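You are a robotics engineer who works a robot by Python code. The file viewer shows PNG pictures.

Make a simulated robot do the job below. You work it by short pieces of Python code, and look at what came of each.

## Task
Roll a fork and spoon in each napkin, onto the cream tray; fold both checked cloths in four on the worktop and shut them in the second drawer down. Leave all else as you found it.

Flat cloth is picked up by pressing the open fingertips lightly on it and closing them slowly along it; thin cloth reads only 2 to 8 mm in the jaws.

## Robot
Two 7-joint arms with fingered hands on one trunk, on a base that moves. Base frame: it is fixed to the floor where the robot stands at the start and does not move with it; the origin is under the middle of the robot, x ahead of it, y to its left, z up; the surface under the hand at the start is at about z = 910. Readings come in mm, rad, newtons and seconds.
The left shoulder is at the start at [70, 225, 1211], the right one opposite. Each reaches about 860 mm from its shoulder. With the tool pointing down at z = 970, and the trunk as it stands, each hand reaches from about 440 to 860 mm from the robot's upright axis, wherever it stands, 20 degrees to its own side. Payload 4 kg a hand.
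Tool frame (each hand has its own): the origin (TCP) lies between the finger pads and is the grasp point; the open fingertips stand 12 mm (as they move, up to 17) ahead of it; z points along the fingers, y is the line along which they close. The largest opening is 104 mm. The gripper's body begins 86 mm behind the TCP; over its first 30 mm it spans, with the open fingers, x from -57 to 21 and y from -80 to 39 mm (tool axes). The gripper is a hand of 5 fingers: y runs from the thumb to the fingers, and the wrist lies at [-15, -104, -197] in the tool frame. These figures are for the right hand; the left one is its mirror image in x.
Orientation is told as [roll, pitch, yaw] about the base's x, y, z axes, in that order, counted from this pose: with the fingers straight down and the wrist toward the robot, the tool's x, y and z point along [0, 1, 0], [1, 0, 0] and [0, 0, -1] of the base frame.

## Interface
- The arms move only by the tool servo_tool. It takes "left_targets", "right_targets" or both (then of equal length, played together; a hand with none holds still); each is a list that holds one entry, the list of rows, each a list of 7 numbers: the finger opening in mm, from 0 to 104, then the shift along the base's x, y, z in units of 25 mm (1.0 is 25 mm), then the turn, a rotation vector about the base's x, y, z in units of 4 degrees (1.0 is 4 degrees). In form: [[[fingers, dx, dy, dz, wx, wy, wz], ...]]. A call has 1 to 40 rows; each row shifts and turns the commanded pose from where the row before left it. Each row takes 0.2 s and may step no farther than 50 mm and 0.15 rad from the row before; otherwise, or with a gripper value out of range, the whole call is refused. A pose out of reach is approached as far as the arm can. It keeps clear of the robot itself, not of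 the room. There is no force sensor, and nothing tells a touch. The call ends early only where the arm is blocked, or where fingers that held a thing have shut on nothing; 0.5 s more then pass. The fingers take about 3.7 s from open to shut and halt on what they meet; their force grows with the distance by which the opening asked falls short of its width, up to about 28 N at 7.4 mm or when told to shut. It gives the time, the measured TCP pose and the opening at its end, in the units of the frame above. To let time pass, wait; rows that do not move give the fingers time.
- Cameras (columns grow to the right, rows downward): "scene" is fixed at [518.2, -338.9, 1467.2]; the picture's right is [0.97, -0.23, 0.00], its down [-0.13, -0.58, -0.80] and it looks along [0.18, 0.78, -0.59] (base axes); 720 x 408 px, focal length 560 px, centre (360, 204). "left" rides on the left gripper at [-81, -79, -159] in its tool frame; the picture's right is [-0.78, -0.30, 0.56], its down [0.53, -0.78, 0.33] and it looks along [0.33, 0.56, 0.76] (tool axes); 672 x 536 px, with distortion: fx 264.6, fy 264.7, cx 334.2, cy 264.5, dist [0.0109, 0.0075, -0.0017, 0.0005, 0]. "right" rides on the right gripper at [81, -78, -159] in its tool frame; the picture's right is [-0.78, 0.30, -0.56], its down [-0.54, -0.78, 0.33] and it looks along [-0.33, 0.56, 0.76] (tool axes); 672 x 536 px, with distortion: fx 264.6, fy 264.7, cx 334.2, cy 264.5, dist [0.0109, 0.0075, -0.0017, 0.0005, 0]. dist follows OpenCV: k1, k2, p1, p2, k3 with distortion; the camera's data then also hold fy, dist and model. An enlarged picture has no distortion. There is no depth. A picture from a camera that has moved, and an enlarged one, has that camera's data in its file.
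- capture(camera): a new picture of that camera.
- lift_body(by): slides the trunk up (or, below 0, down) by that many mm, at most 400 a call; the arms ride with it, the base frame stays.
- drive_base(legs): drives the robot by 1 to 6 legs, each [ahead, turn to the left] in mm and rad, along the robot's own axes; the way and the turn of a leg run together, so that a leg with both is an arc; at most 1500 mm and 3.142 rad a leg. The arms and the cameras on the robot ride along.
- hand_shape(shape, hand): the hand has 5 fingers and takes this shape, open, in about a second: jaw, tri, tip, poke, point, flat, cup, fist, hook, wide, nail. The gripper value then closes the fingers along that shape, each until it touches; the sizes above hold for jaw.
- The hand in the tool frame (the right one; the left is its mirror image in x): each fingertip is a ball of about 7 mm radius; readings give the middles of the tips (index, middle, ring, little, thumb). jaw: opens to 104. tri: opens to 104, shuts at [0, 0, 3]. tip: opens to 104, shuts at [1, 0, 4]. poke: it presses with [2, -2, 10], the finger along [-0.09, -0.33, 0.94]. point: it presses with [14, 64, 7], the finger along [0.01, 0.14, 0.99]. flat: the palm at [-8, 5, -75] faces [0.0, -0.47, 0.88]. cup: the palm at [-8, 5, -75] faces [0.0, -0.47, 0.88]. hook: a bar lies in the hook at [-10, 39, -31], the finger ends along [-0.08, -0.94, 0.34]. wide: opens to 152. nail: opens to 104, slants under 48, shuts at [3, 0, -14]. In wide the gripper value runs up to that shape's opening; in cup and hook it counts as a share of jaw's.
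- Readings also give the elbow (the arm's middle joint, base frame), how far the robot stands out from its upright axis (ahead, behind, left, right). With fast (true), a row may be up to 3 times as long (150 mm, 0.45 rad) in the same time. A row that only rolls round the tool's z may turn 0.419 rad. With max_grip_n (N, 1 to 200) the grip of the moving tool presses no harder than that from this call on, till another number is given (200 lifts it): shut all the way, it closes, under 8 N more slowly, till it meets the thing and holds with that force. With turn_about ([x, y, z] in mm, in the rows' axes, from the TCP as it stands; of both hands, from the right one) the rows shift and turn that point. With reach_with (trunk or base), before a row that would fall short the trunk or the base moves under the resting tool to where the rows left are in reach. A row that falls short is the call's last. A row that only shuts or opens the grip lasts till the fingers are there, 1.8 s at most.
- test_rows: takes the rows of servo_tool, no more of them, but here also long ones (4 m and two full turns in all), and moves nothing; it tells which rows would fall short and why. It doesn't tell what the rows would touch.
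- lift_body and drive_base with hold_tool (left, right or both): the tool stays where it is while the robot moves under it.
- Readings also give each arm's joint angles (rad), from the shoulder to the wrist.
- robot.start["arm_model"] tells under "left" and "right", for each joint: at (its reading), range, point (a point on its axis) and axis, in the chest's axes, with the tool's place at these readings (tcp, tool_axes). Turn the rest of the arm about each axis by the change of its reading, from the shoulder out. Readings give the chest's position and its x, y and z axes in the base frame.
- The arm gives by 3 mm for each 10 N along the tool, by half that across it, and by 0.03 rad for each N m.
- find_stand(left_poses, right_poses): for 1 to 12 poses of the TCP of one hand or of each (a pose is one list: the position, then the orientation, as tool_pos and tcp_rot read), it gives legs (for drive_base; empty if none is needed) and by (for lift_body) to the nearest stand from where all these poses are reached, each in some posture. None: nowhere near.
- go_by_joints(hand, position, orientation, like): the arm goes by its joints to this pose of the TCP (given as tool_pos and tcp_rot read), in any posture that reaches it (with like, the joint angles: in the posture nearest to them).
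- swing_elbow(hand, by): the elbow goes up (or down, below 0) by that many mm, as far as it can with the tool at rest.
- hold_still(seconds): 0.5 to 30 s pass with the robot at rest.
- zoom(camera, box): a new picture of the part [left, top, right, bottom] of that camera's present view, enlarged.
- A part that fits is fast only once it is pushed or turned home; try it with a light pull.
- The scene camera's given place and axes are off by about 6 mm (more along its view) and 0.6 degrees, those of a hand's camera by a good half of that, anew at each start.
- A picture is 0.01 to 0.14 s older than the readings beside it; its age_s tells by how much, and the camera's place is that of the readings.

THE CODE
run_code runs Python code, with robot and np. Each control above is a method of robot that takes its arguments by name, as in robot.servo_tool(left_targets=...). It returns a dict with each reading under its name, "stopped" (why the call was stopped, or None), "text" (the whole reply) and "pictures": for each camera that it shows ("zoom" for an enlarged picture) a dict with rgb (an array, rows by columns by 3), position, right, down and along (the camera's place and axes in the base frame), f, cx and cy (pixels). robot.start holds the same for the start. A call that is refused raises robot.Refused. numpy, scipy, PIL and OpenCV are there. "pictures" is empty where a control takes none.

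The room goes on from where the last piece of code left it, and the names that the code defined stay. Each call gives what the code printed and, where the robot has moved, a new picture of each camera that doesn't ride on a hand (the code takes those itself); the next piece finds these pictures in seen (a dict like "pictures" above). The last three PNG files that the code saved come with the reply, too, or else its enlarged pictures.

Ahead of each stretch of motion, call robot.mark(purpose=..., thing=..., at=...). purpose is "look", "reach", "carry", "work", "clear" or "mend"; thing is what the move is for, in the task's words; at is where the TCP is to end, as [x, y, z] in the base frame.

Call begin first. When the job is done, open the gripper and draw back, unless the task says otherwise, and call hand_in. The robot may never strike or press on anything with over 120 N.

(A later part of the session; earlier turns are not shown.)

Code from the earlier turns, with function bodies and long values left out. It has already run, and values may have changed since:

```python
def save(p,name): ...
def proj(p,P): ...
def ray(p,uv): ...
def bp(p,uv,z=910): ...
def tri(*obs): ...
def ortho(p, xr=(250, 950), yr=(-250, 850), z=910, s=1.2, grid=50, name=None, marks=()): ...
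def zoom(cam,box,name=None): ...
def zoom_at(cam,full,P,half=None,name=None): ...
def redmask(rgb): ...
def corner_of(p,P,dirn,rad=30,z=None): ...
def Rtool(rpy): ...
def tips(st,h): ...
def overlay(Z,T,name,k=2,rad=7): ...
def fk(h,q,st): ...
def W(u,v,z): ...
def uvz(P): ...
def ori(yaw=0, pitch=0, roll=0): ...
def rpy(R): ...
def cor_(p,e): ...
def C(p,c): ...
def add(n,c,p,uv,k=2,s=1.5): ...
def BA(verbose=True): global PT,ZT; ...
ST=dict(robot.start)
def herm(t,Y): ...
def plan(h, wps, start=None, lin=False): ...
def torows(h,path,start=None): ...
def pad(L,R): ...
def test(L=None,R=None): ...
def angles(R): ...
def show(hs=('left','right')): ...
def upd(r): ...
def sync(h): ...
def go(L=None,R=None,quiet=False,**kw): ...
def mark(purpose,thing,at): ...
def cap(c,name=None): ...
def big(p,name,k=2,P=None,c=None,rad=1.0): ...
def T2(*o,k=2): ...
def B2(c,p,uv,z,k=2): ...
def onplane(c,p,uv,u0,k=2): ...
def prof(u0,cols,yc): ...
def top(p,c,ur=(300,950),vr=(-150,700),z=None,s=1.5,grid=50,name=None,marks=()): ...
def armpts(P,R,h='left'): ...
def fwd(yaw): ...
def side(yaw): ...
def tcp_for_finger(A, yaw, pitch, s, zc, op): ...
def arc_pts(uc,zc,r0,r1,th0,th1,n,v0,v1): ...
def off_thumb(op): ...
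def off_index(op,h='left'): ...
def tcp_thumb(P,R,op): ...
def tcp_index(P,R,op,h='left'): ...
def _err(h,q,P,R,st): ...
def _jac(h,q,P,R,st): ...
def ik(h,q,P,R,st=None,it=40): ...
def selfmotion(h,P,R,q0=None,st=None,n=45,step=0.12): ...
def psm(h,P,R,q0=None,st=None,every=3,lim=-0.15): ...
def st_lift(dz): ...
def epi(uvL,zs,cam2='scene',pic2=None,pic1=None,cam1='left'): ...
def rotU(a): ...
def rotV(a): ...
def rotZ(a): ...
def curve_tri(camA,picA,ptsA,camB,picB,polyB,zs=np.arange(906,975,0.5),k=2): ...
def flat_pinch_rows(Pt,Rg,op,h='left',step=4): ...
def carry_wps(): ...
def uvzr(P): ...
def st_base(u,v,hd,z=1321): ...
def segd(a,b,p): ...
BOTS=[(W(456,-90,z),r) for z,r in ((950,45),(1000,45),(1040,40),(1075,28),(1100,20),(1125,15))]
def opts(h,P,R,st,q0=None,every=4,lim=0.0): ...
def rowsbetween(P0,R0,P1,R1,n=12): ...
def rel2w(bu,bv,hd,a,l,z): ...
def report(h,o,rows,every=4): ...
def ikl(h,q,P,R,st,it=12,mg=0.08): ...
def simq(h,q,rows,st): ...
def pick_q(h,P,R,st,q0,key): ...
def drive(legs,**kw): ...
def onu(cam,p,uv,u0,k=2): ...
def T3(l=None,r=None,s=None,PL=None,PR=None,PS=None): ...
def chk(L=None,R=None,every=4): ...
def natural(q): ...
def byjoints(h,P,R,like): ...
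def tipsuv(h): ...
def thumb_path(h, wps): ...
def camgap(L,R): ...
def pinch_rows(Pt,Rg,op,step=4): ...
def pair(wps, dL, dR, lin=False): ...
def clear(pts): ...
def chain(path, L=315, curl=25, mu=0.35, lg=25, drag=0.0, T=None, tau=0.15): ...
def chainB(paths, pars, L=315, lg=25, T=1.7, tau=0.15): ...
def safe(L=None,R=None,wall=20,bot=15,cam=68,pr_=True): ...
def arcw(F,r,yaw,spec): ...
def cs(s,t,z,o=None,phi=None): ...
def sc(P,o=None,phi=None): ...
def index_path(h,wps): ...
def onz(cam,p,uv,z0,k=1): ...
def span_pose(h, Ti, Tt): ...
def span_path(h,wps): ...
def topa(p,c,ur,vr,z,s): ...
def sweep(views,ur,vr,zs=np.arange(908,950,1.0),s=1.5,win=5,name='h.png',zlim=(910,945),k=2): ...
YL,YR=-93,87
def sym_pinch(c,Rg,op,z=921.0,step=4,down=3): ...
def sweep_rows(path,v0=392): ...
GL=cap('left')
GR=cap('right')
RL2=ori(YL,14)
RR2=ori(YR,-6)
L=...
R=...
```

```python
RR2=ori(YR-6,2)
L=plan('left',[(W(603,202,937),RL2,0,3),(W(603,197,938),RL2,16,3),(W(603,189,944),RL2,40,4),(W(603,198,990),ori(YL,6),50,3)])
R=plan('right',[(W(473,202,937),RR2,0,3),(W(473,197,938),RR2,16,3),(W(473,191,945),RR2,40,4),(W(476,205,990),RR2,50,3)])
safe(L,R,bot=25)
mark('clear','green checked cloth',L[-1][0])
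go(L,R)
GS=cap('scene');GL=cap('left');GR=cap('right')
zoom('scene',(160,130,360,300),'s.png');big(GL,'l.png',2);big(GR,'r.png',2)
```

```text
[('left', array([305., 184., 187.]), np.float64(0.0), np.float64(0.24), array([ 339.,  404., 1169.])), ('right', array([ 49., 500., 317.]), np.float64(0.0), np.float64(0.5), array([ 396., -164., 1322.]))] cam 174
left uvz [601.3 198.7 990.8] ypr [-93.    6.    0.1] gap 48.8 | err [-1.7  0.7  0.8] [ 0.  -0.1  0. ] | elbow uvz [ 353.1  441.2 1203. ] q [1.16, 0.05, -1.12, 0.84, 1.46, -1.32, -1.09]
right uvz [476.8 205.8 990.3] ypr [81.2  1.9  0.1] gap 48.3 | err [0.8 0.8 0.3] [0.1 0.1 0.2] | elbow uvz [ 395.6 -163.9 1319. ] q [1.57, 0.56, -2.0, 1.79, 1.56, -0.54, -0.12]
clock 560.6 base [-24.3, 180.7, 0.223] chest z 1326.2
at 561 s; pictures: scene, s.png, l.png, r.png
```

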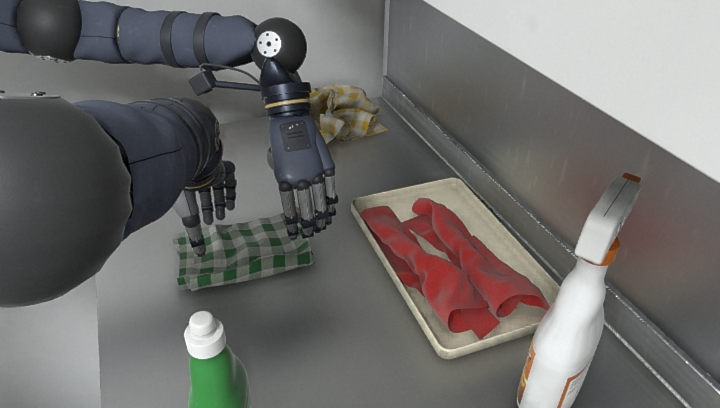

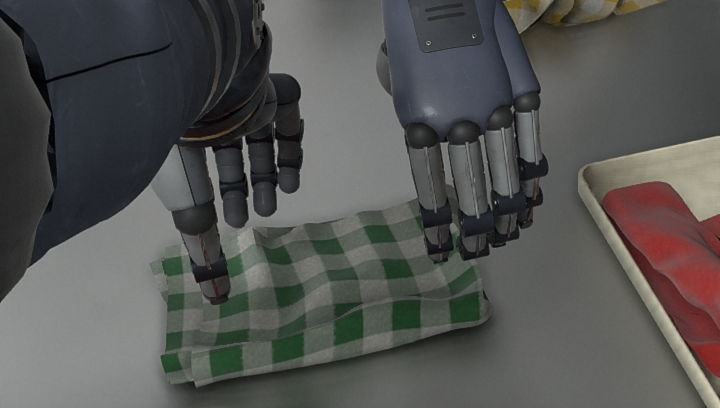

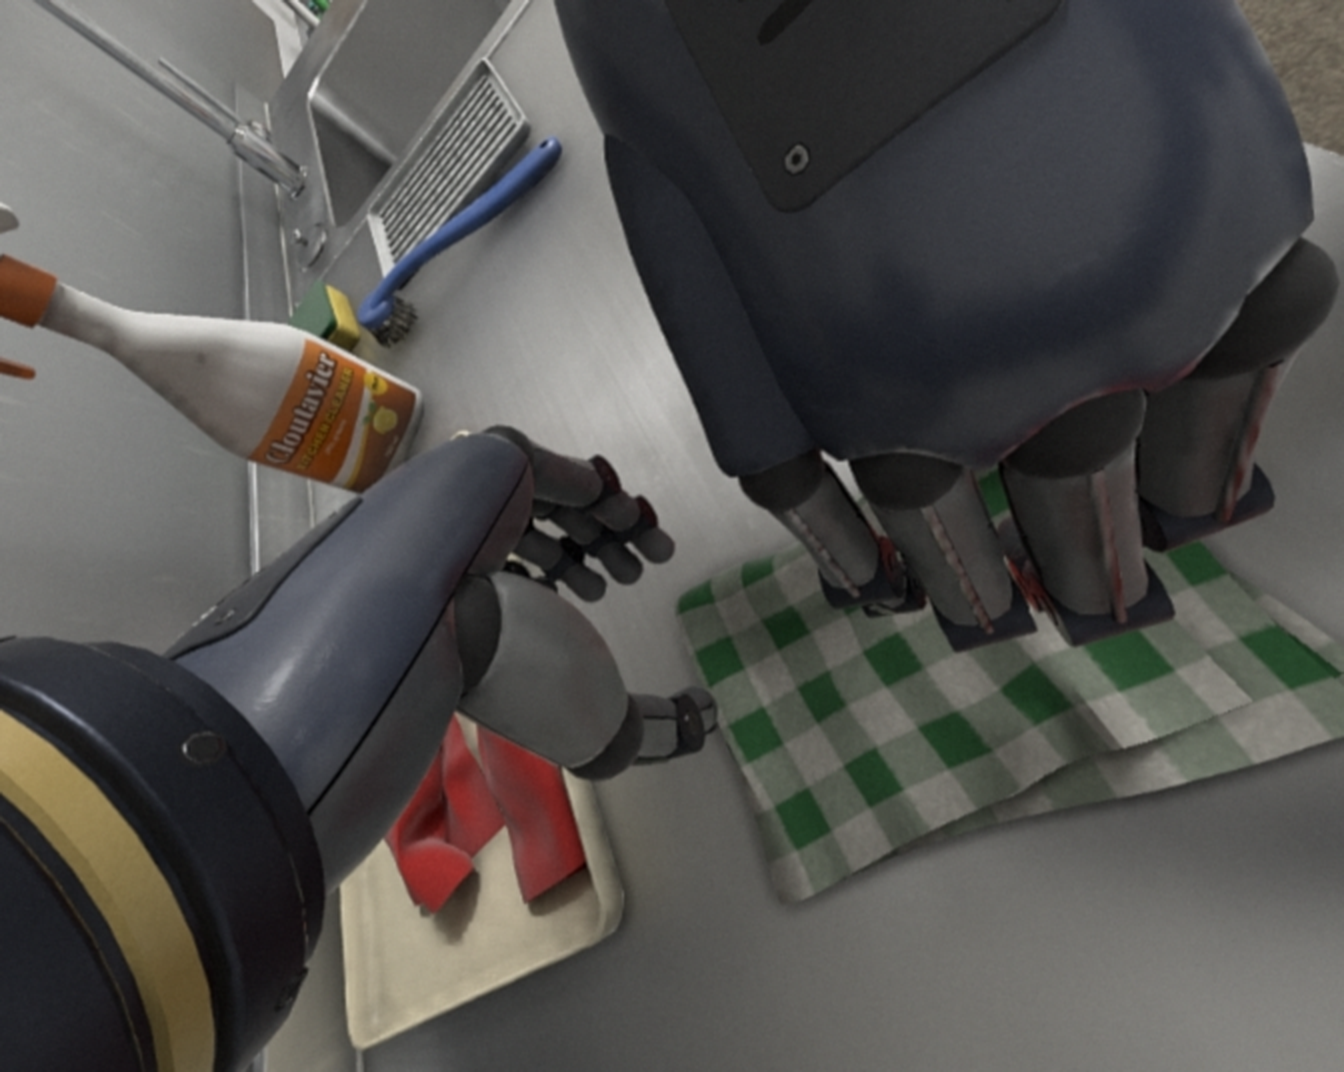

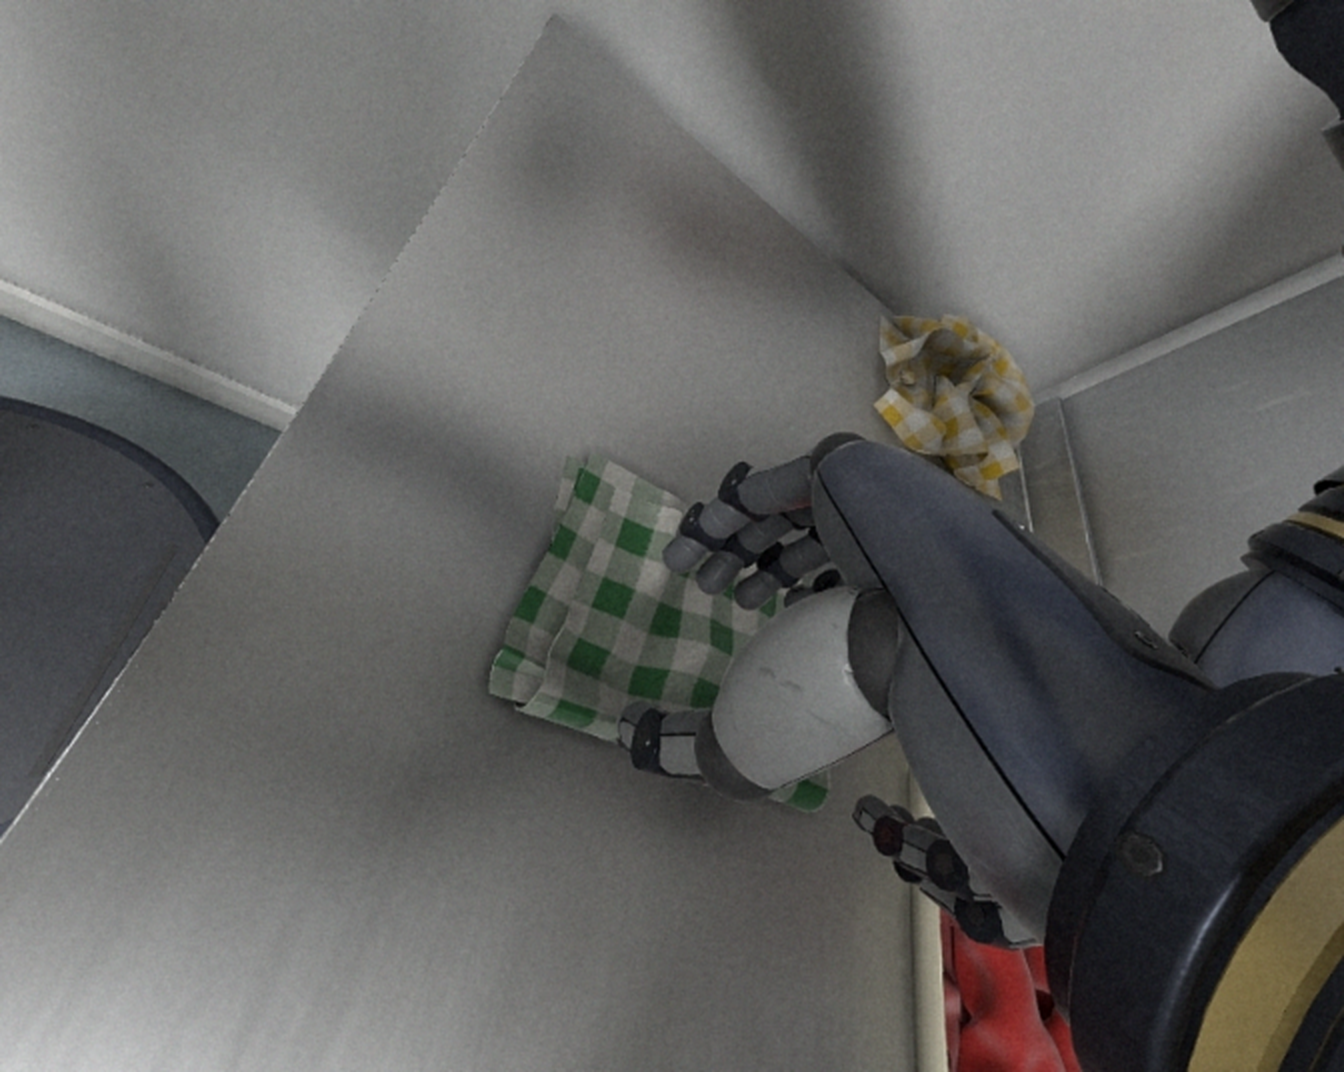

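```python
print(BOTS)
top(GL,'left',(400,690),(130,380),z=918,s=3,grid=50,name='a.png')
top(GR,'right',(400,690),(130,380),z=918,s=3,grid=50,name='b.png')
L=plan('left',[(W(610,330,1030),ori(-60,0),54,6),(W(640,500,1010),ori(-12,-14),58,10)])
R=plan('right',[(None,None,None,3),(W(528,240,965),ori(85,0),72,6),(W(528,240,924.5),ori(85,-0.5),72,3),(W(520,232,924.5),ori(78,-0.5),72,2),(W(480,170,924.5),ori(30,-0.5),72,8),(W(430,75,924.5),ori(-2,-0.5),72,7)])
chk(L,R,2)
a,b=pad(L,R); print(camgap(a,b))
```

```text
[(array([463.7, -32.1, 950. ]), 45), (array([ 463.7,  -32.1, 1000. ]), 45), (array([ 463.7,  -32.1, 1040. ]), 40), (array([ 463.7,  -32.1, 1075. ]), 28), (array([ 463.7,  -32.1, 1100. ]), 20), (array([ 463.7,  -32.1, 1125. ]), 15)]
left
  tcp [ 604.  224. 1000.] elb [ 347.  472. 1199.] wr [ 613.  312. 1206.] q [ 1.1  0.1 -1.1  1.   1.5 -1.3 -1. ] m 0.54 j2 e 0.000 gaps [377. 118. 231.]
  tcp [ 606.  279. 1020.] elb [ 326.  533. 1193.] wr [ 592.  374. 1221.] q [ 1.1  0.3 -1.1  1.2  1.4 -1.2 -0.7] m 0.74 j2 e 0.000 gaps [432.  57. 225.]
  tcp [ 610.  330. 1030.] elb [ 301.  577. 1190.] wr [ 571.  428. 1227.] q [ 1.1  0.5 -1.   1.3  1.4 -1.2 -0.5] m 0.85 j6 e 0.000 gaps [478.  13. 222.]
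  tcp [ 616.  372. 1028.] elb [ 276.  607. 1185.] wr [ 551.  467. 1220.] q [ 1.   0.6 -1.   1.4  1.3 -1.1 -0.4] m 0.95 j6 e 0.000 gaps [508. -17. 217.]
  tcp [ 624.  418. 1023.] elb [ 249.  632. 1180.] wr [ 530.  502. 1207.] q [ 0.9  0.7 -0.9  1.5  1.2 -0.9 -0.2] m 1.05 j4 e 0.000 gaps [535. -42. 999.]
  tcp [ 632.  459. 1017.] elb [ 226.  647. 1175.] wr [ 512.  527. 1193.] q [ 0.9  0.8 -0.9  1.5  1.  -0.8  0. ] m 1.01 j4 e 0.000 gaps [553. -57. 999.]
  tcp [ 638.  489. 1012.] elb [ 212.  654. 1169.] wr [ 501.  541. 1181.] q [ 0.8  0.8 -0.9  1.5  0.9 -0.8  0.2] m 1.00 j4 e 0.000 gaps [563. -64. 999.]
  tcp [ 640.  500. 1010.] elb [ 207.  655. 1166.] wr [ 497.  546. 1176.] q [ 0.8  0.8 -0.9  1.5  0.8 -0.8  0.3] m 0.99 j4 e 0.000 gaps [566. -65. 999.]
right
  tcp [476. 205. 990.] elb [ 395. -165. 1320.] wr [ 476.  106. 1191.] q [ 1.6  0.6 -2.   1.8  1.5 -0.5 -0.1] m 0.56 j3 e 0.000 gaps [ 85. 500. 352.]
  tcp [480. 208. 989.] elb [ 396. -162. 1318.] wr [ 480.  109. 1190.] q [ 1.6  0.5 -2.   1.8  1.6 -0.5 -0.1] m 0.57 j3 e 0.000 gaps [ 84. 497. 350.]
  tcp [502. 222. 983.] elb [ 402. -145. 1304.] wr [ 505.  121. 1182.] q [ 1.5  0.5 -2.   1.6  1.7 -0.6 -0.3] m 0.61 j3 e 0.000 gaps [ 80. 485. 336.]
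  tcp [524. 237. 972.] elb [ 406. -127. 1285.] wr [ 530.  133. 1169.] q [ 1.5  0.4 -1.9  1.5  1.8 -0.6 -0.5] m 0.67 j3 e 0.000 gaps [ 71. 473. 317.]
  tcp [528. 240. 951.] elb [ 405. -122. 1270.] wr [ 534.  134. 1148.] q [ 1.4  0.4 -1.9  1.5  1.8 -0.6 -0.5] m 0.68 j3 e 0.000 gaps [ 57. 472. 302.]
  tcp [528. 240. 924.] elb [ 403. -117. 1252.] wr [ 534.  133. 1121.] q [ 1.3  0.4 -1.9  1.4  1.8 -0.5 -0.6] m 0.68 j3 e 0.000 gaps [ 41. 473. 284.]
  tcp [520. 232. 924.] elb [ 405. -124. 1272.] wr [ 513.  125. 1121.] q [ 1.4  0.4 -2.   1.5  1.6 -0.4 -0.3] m 0.56 j3 e 0.000 gaps [ 48. 481. 304.]
  tcp [511. 220. 924.] elb [ 405. -133. 1288.] wr [ 485.  117. 1121.] q [ 1.5  0.5 -2.1  1.6  1.2 -0.4  0.4] m 0.47 j3 e 0.000 gaps [ 53. 489. 320.]
  tcp [502. 206. 924.] elb [ 389. -161. 1257.] wr [ 453.  110. 1121.] q [ 1.4  0.5 -2.   1.8  0.8 -0.6  0.8] m 0.61 j3 e 0.000 gaps [ 35. 496. 289.]
  tcp [491. 189. 924.] elb [ 374. -179. 1233.] wr [ 422.  107. 1121.] q [ 1.3  0.6 -1.8  1.9  0.6 -0.8  1.1] m 0.65 j4 e 0.000 gaps [ 32. 499. 265.]
  tcp [480. 170. 924.] elb [ 363. -189. 1218.] wr [ 396.  104. 1121.] q [ 1.2  0.6 -1.8  2.   0.4 -1.   1.3] m 0.56 j4 e 0.000 gaps [ 38. 502. 250.]
  tcp [464. 141. 924.] elb [ 349. -205. 1207.] wr [ 368.   93. 1121.] q [ 1.1  0.7 -1.8  2.   0.4 -1.2  1.5] m 0.46 j4 e 0.000 gaps [ 49. 513. 239.]
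  tcp [445. 105. 924.] elb [ 332. -223. 1199.] wr [ 342.   78. 1121.] q [ 1.1  0.8 -1.8  2.1  0.3 -1.3  1.6] m 0.37 j4 e 0.000 gaps [ 65. 528. 231.]
  tcp [432.  79. 924.] elb [ 320. -236. 1196.] wr [ 326.   66. 1121.] q [ 1.   0.8 -1.7  2.2  0.3 -1.4  1.7] m 0.32 j4 e 0.000 gaps [ 78. 540. 228.]
  tcp [430.  75. 924.] elb [ 318. -238. 1196.] wr [ 323.   64. 1121.] q [ 1.   0.8 -1.7  2.2  0.3 -1.4  1.8] m 0.31 j4 e 0.000 gaps [ 79. 542. 228.]
185.8997395388682
at 561 s; pictures: a.png, b.png
```

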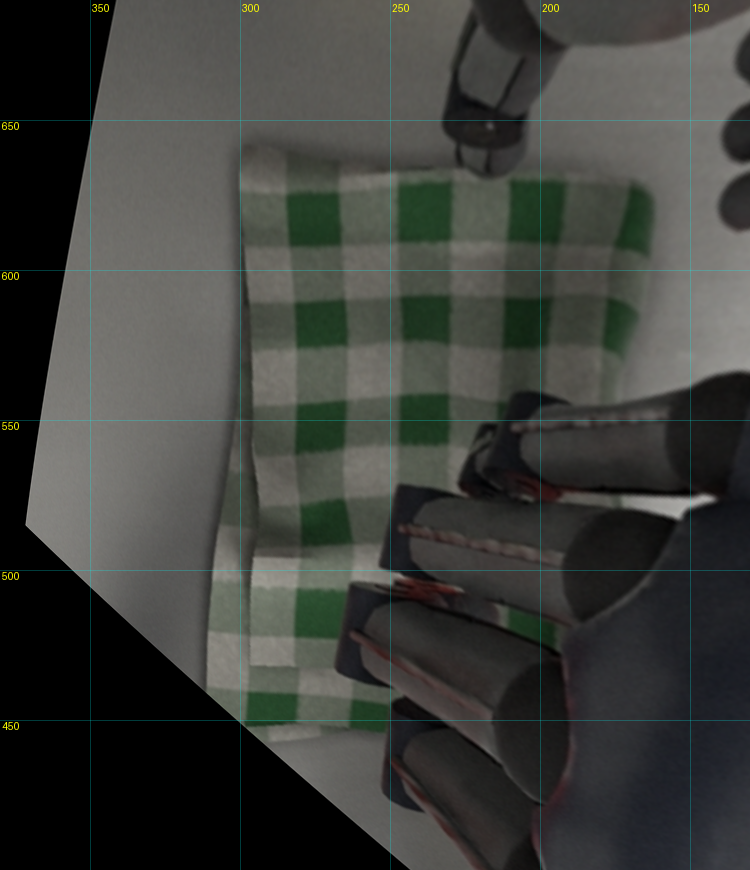

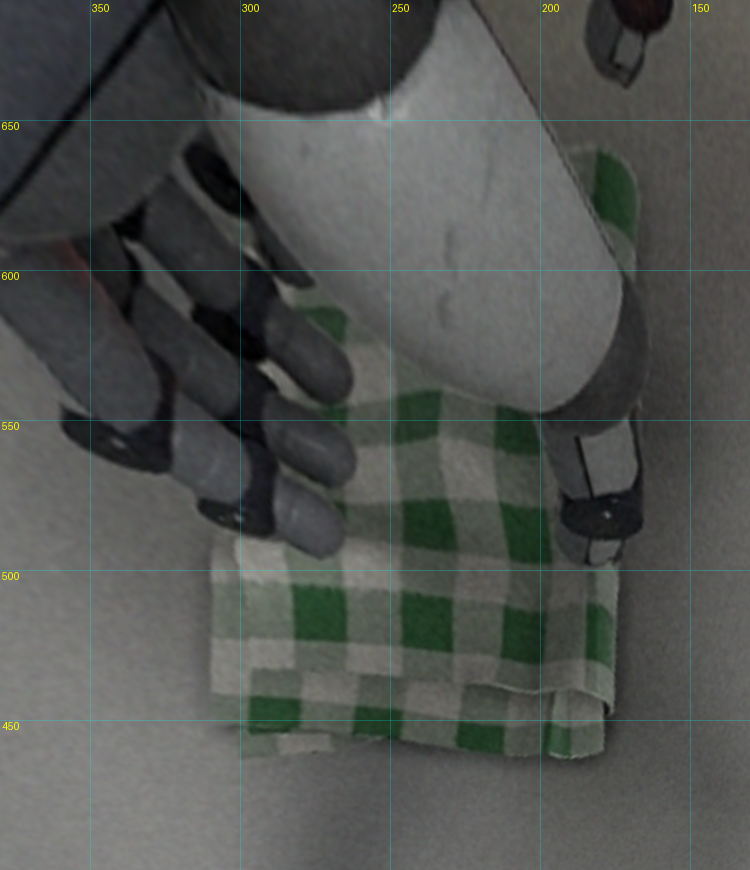

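```python
Rg=ori(-12,-22); Pg=tcp_thumb(W(655,492,985),Rg,49)
q1,e=ikl('left',np.array([0.65,0.2,-0.15,1.3,0.4,-1.0,-0.1]),Pg,Rg,ST); print(np.round(q1,2),e)
q0=np.array(ST['left_joint angles'])
for a in np.linspace(0,1,7):
    o=fk('left',q0+(q1-q0)*a,ST); print(np.round(uvz(o[0])),np.round(uvz(o[2][3])),np.round(uvz(o[2][5])),np.round(clear(o[2])))
```

```text
[ 0.5  0.3 -0.1  1.4  0.6 -0.9 -0.3] 2.025114719678434e-07
[601. 199. 991.] [ 354.  441. 1203.] [ 620.  281. 1198.] [350. 149. 235.]
[616. 204. 988.] [ 339.  454. 1175.] [ 611.  306. 1187.] [365. 136. 207.]
[635. 226. 987.] [ 321.  468. 1148.] [ 602.  339. 1177.] [389. 122. 180.]
[657. 264. 989.] [ 300.  482. 1123.] [ 590.  381. 1168.] [421. 108. 155.]
[676. 322. 991.] [ 276.  495. 1101.] [ 573.  429. 1159.] [459.  95. 133.]
[686. 397. 994.] [ 249.  509. 1081.] [ 550.  481. 1150.] [501.  81. 999.]
[ 683.  486. 1000.] [ 219.  522. 1065.] [ 519.  536. 1144.] [542.  68. 999.]
at 561 s; pictures: none, as the robot has not moved
```

```python
mark('reach','yellow checked cloth',Pg)
byjoints('left',Pg,Rg,q1)
R=plan('right',[(W(530,240,962),ori(86,0),72,6),(W(531,240,923.6),ori(86,-0.5),72,3),(None,None,None,1),(W(524,233,923.6),ori(78,-0.5),72,2),(W(484,172,923.6),ori(32,-0.5),72,8),(W(432,76,923.6),ori(-1,-0.5),72,7)])
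safe(None,R,bot=25)
mark('carry','green checked cloth',R[-1][0])
go(None,R[:10])
GR=cap('right');big(GR,'r.png',2); print(tipsuv('right'))
```

```text
stopped None
left uvz [683.3 485.4 999.9] ypr [-12.1 -22.1  -0.1] gap 48.8 | err [0. 0. 0.] [0. 0. 0.] | elbow uvz [ 218.5  524.8 1066. ] q [0.55, 0.3, -0.14, 1.38, 0.6, -0.88, -0.28]
clock 563.6 base [-24.3, 180.7, 0.223] chest z 1326.0
[('right', array([ 32., 471., 232.]), np.float64(0.0), np.float64(0.31), array([ 320., -237., 1200.]))] cam 282
right uvz [531.6 241.2 925.6] ypr [86.2 -0.7 -0.1] gap 72.2 | err [0.6 1.2 2. ] [ 0.2 -0.1  0.2] | elbow uvz [ 402.8 -114.4 1249. ] q [1.34, 0.4, -1.87, 1.38, 1.84, -0.57, -0.65]
clock 565.8 base [-24.3, 180.7, 0.223] chest z 1324.5
[[527.7 284.3 921.9]
 [545.3 283.5 922.4]
 [562.8 282.2 926.1]
 [576.8 281.3 938.6]
 [528.9 197.3 922. ]]
at 566 s; pictures: scene, r.png
```

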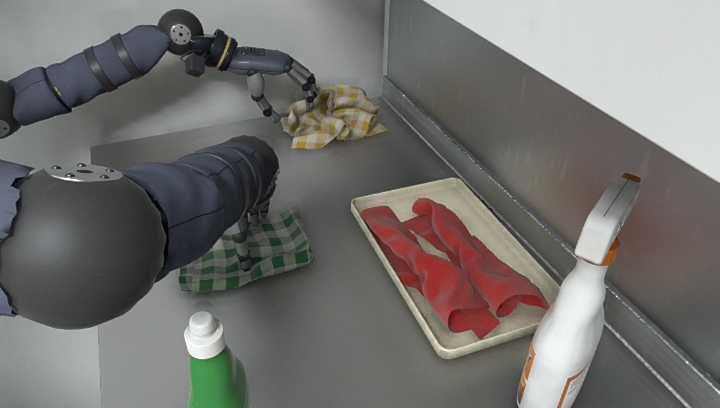

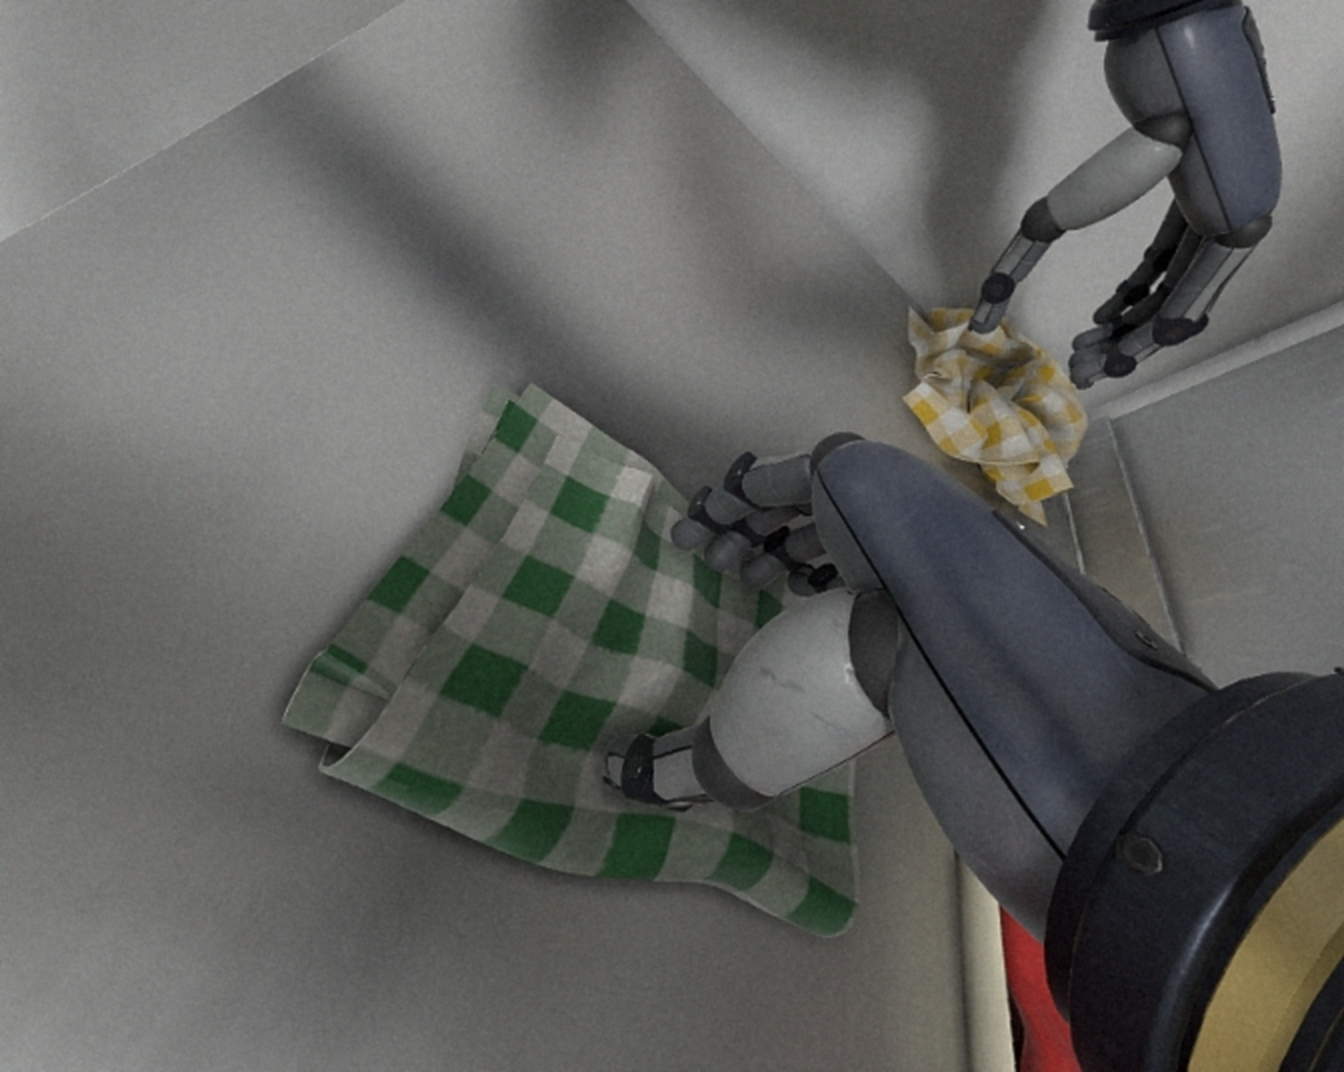

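```python
R2=R[10:]+plan('right',[(W(436,80,960),ori(0,0),70,3)],start=R[-1])
safe(None,R2,bot=25)
go(None,R2)
GS=cap('scene');GL=cap('left');GR=cap('right')
top(GR,'right',(320,600),(-60,260),z=918,s=3,grid=50,name='b.png')
big(GL,'l.png',2)
zs=zoom('scene',(265,70,405,165),'s.png')
```

```text
[('right', array([ 32., 476., 231.]), np.float64(0.0), np.float64(0.25), array([ 326., -240., 1216.]))] cam 285
right uvz [436.4  80.6 959.9] ypr [ 0.2 -0.1  0. ] gap 70.6 | err [ 0.4  0.6 -0.1] [ 0.  -0.1  0.2] | elbow uvz [ 322.4 -240.3 1211. ] q [1.08, 0.82, -1.69, 2.26, 0.35, -1.47, 1.68]
clock 570.3 base [-24.3, 180.7, 0.221] chest z 1326.2
at 570 s; pictures: scene, b.png, l.png, s.png
```

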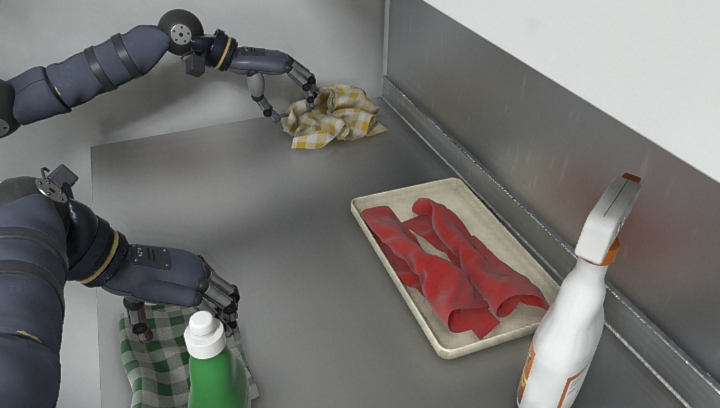

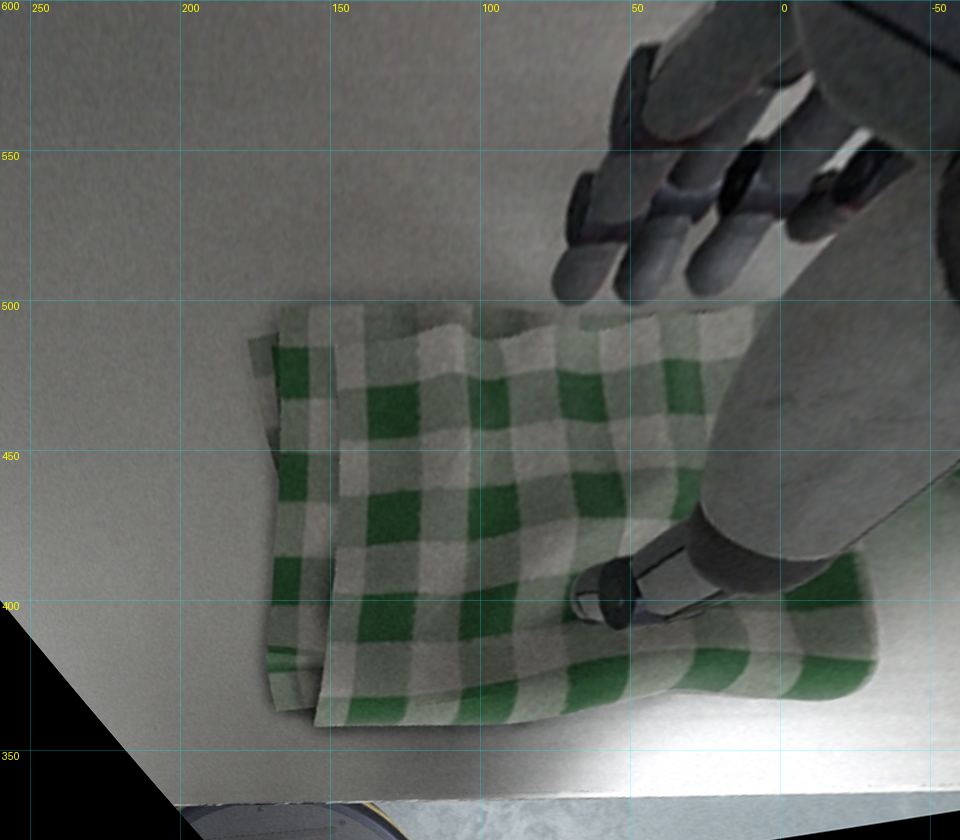

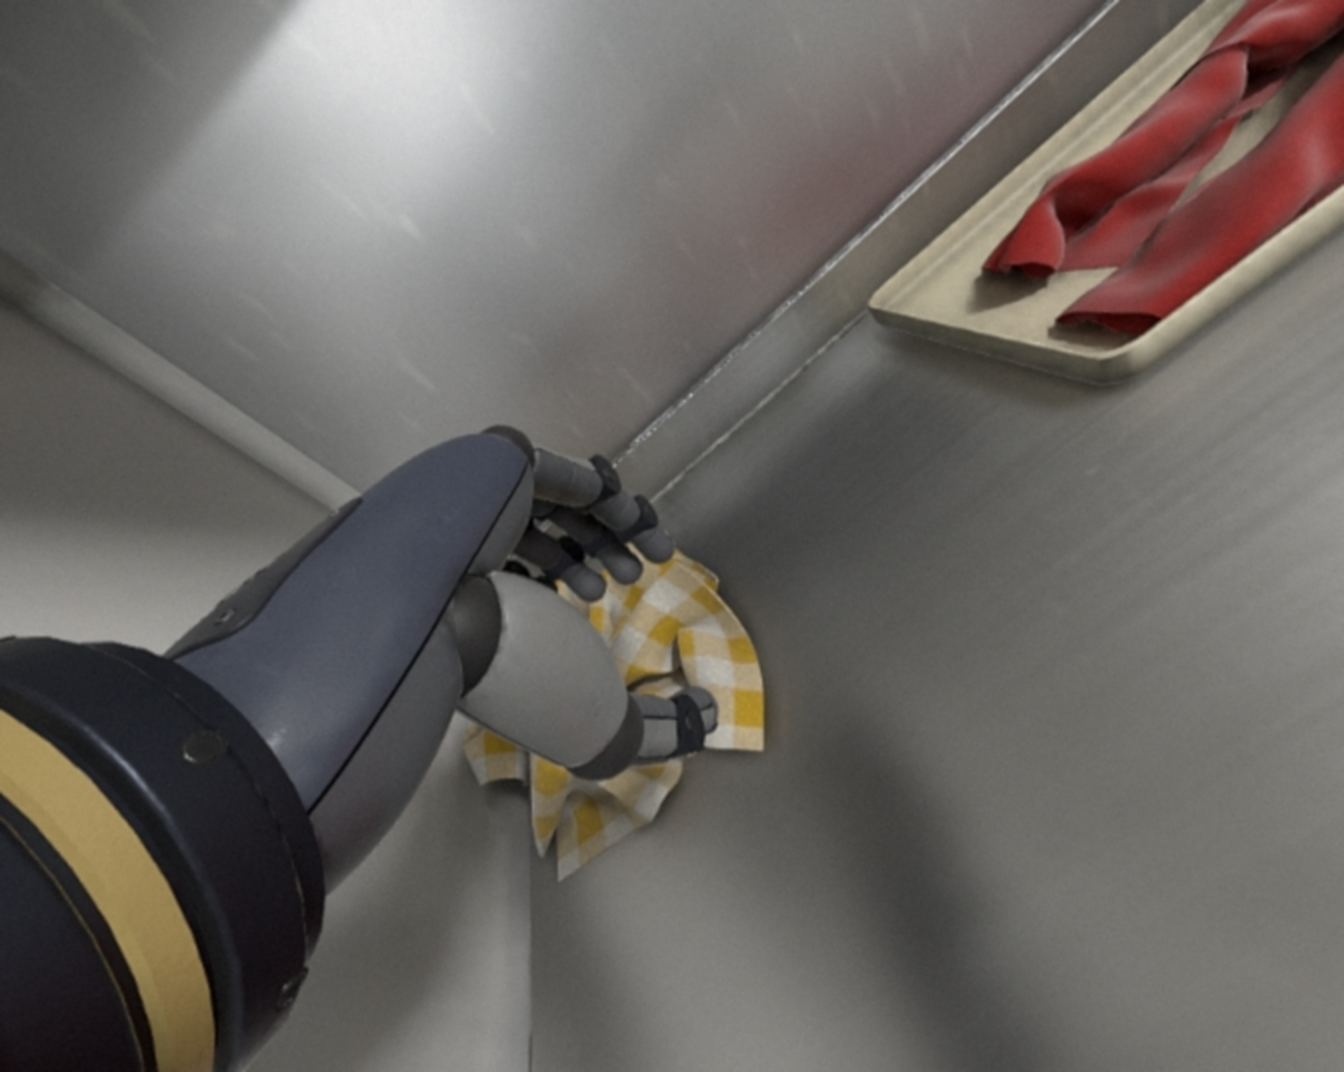

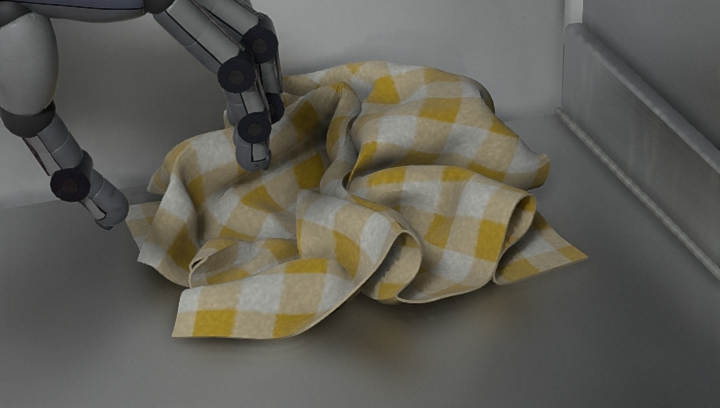

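```python
zl=zoom('left',(220,260,420,450),'l.png')
top(GL,'left',(640,920),(440,670),z=914,s=4,grid=25,name='a.png')
top(zs,'scene',(640,920),(440,670),z=914,s=4,grid=25,name='b.png')
```

```text
at 570 s; pictures: l.png, a.png, b.png
```

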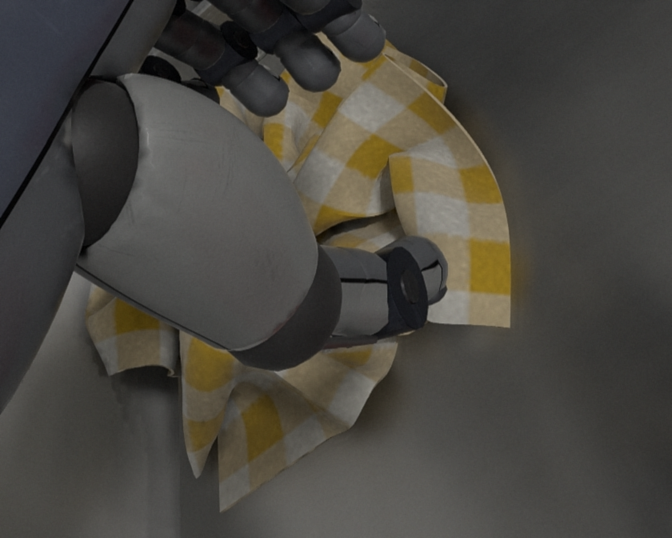

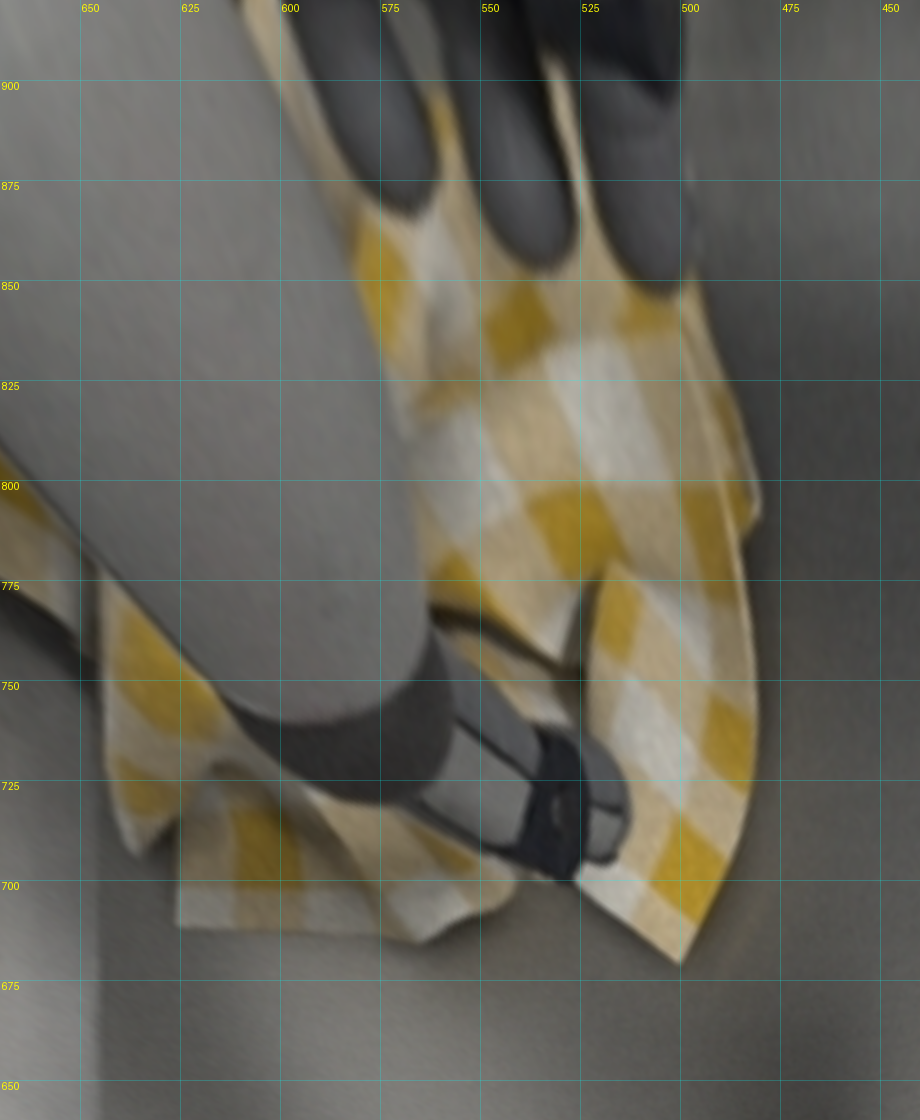

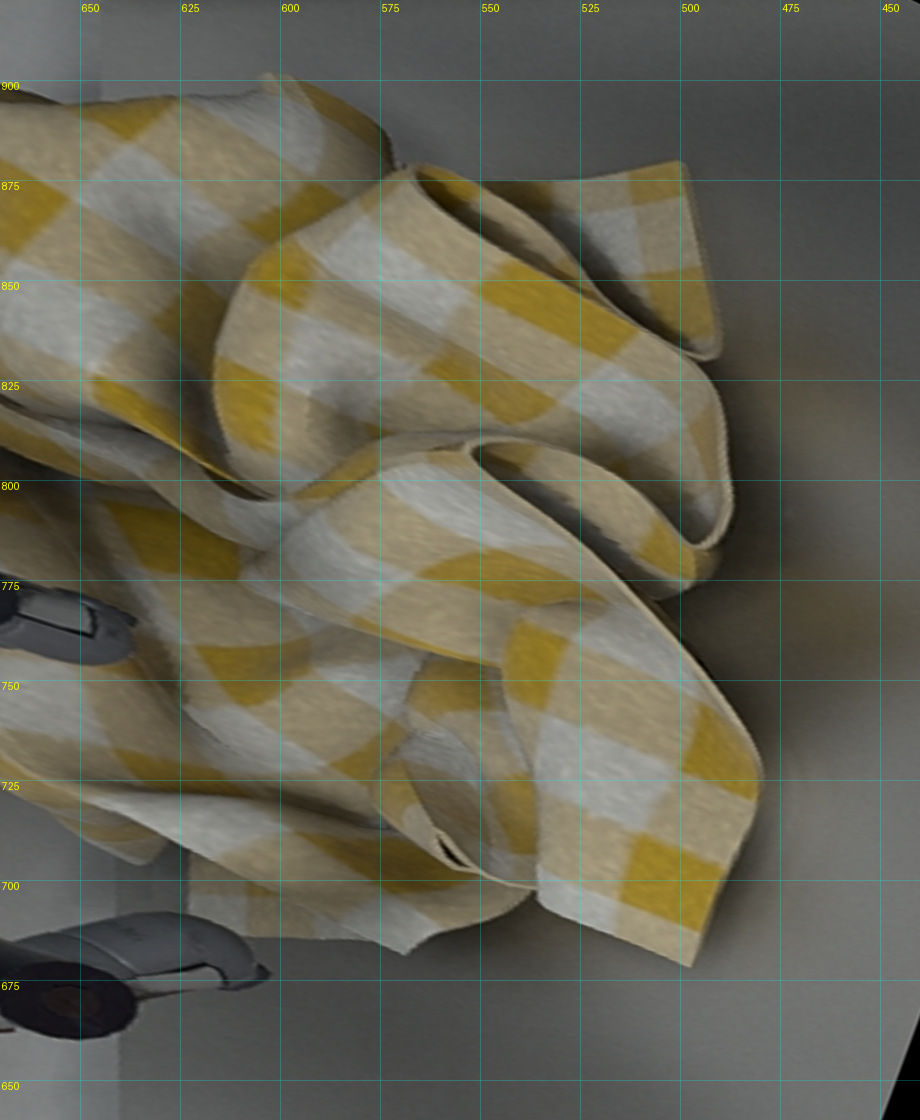

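```python
def fore(h,rows):
    o=simq(h,ST[h+'_joint angles'],rows,ST); m=999
    for x in o:
        el,wr=x[1][3],x[1][5]
        for a in np.linspace(0,1,12):
            p=uvzr(el+(wr-el)*a); rad=55-13*a
            d=np.hypot(max(330-p[0],0),max(p[2]-910,0))-rad; m=min(m,d)
    return round(m)
Rg=ori(-20,-30)
L=thumb_path('left',[(W(695.5,499.5,940),Rg,49,4),(W(695.5,499.5,917.0),Rg,49,2),(None,None,None,1),(W(672,478,917.0),Rg,49,3),(W(580,372,917.0),ori(-16,-26),49,7),(W(492,268,917.0),ori(-12,-22),49,8)])
R=plan('right',[(W(440,120,1010),ori(8,0),52,8)])
safe(L,R); print(fore('left',L)); chk(L,None,3)
```

```text
[('left', array([331.,  37., 999.]), np.float64(0.0), np.float64(0.2), array([  56.,  343., 1004.])), ('right', array([ 81., 515., 244.]), np.float64(0.0), np.float64(0.22), array([ 348., -219., 1230.]))] cam 123
85
left
  tcp [715. 490. 972.] elb [ 235.  530. 1080.] wr [ 543.  564. 1094.] q [ 0.6  0.3 -0.2  1.1  1.  -0.7 -0.7] m 0.71 j2 e 0.000 gaps [556.  42. 999.]
  tcp [721. 490. 936.] elb [ 242.  521. 1082.] wr [ 548.  569. 1054.] q [ 0.6  0.3 -0.2  0.9  1.2 -0.6 -1. ] m 0.68 j2 e 0.000 gaps [551.  37. 999.]
  tcp [707. 479. 936.] elb [ 227.  522. 1070.] wr [ 535.  557. 1054.] q [ 0.6  0.3 -0.2  1.   1.1 -0.6 -0.9] m 0.69 j2 e 0.000 gaps [547.  49. 999.]
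  tcp [674. 444. 936.] elb [ 192.  513. 1046.] wr [ 502.  521. 1056.] q [ 0.4  0.3 -0.2  1.3  0.9 -0.6 -0.6] m 0.67 j2 e 0.000 gaps [522.  77. 999.]
  tcp [633. 395. 935.] elb [ 155.  478. 1020.] wr [ 462.  464. 1062.] q [ 0.3  0.2 -0.2  1.5  0.6 -0.7 -0.4] m 0.57 j2 e 0.000 gaps [468. 112. 999.]
  tcp [594. 349. 934.] elb [ 122.  434. 1005.] wr [ 425.  411. 1067.] q [ 0.2  0.  -0.2  1.7  0.3 -0.8 -0.3] m 0.45 j2 e 0.000 gaps [417. 156. 999.]
  tcp [552. 299. 933.] elb [ 85. 382. 999.] wr [ 386.  355. 1072.] q [ 0.  -0.1 -0.2  1.8  0.1 -0.8 -0.2] m 0.31 j2 e 0.000 gaps [366. 208. 999.]
  tcp [523. 265. 932.] elb [  58.  346. 1003.] wr [ 359.  315. 1075.] q [-0.  -0.2 -0.3  1.9 -0.1 -0.8 -0.2] m 0.21 j2 e 0.000 gaps [333. 244. 999.]
  tcp [520. 262. 932.] elb [  56.  343. 1004.] wr [ 356.  312. 1076.] q [-0.1 -0.2 -0.3  1.9 -0.1 -0.8 -0.2] m 0.20 j2 e 0.000 gaps [331. 247. 999.]
at 570 s; pictures: none, as the robot has not moved
```

```python
L=thumb_path('left',[(W(695.5,499.5,940),Rg,49,4),(W(695.5,499.5,917.0),Rg,49,2),(None,None,None,1),(W(672,478,917.0),Rg,49,3),(W(584,374,917.0),ori(-26,-26),49,7),(W(500,272,917.0),ori(-32,-20),49,8)])
R=plan('right',[(None,None,None,12),(W(445,115,1000),ori(10,0),50,10)])
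safe(L,R); print(fore('left',L))
mark('work','yellow checked cloth',L[-1][0])
go(L,R)
GS=cap('scene');GL=cap('left');GR=cap('right')
zs=zoom('scene',(170,80,410,280),'s.png')
top(GL,'left',(440,900),(200,660),z=914,s=2.4,grid=50,name='a.png')
top(GR,'right',(440,900),(200,660),z=914,s=2.4,grid=50,name='b.png')
```

```text
[('left', array([368.,  37., 999.]), np.float64(0.0), np.float64(0.49), array([ 104.,  440., 1002.])), ('right', array([ 81., 524., 243.]), np.float64(0.0), np.float64(0.24), array([ 343., -227., 1231.]))] cam 131
88
left uvz [525.9 257.1 934.5] ypr [-31.9 -20.    0.2] gap 49.5 | err [0.8 0.8 3.6] [ 0.1 -0.1  0.2] | elbow uvz [ 118.2  481.  1010. ] q [0.18, 0.21, -0.48, 1.82, 0.4, -0.88, -0.14]
right uvz [ 445.1  115.7 1000.2] ypr [10.2 -0.3 -0.2] gap 49.9 | err [0.1 0.7 0.2] [-0.1 -0.3  0.2] | elbow uvz [ 342.3 -226.7 1229. ] q [1.18, 0.77, -1.64, 2.27, 0.48, -1.44, 1.52]
clock 575.8 base [-24.3, 180.7, 0.223] chest z 1325.9
at 576 s; pictures: scene, s.png, a.png, b.png
```

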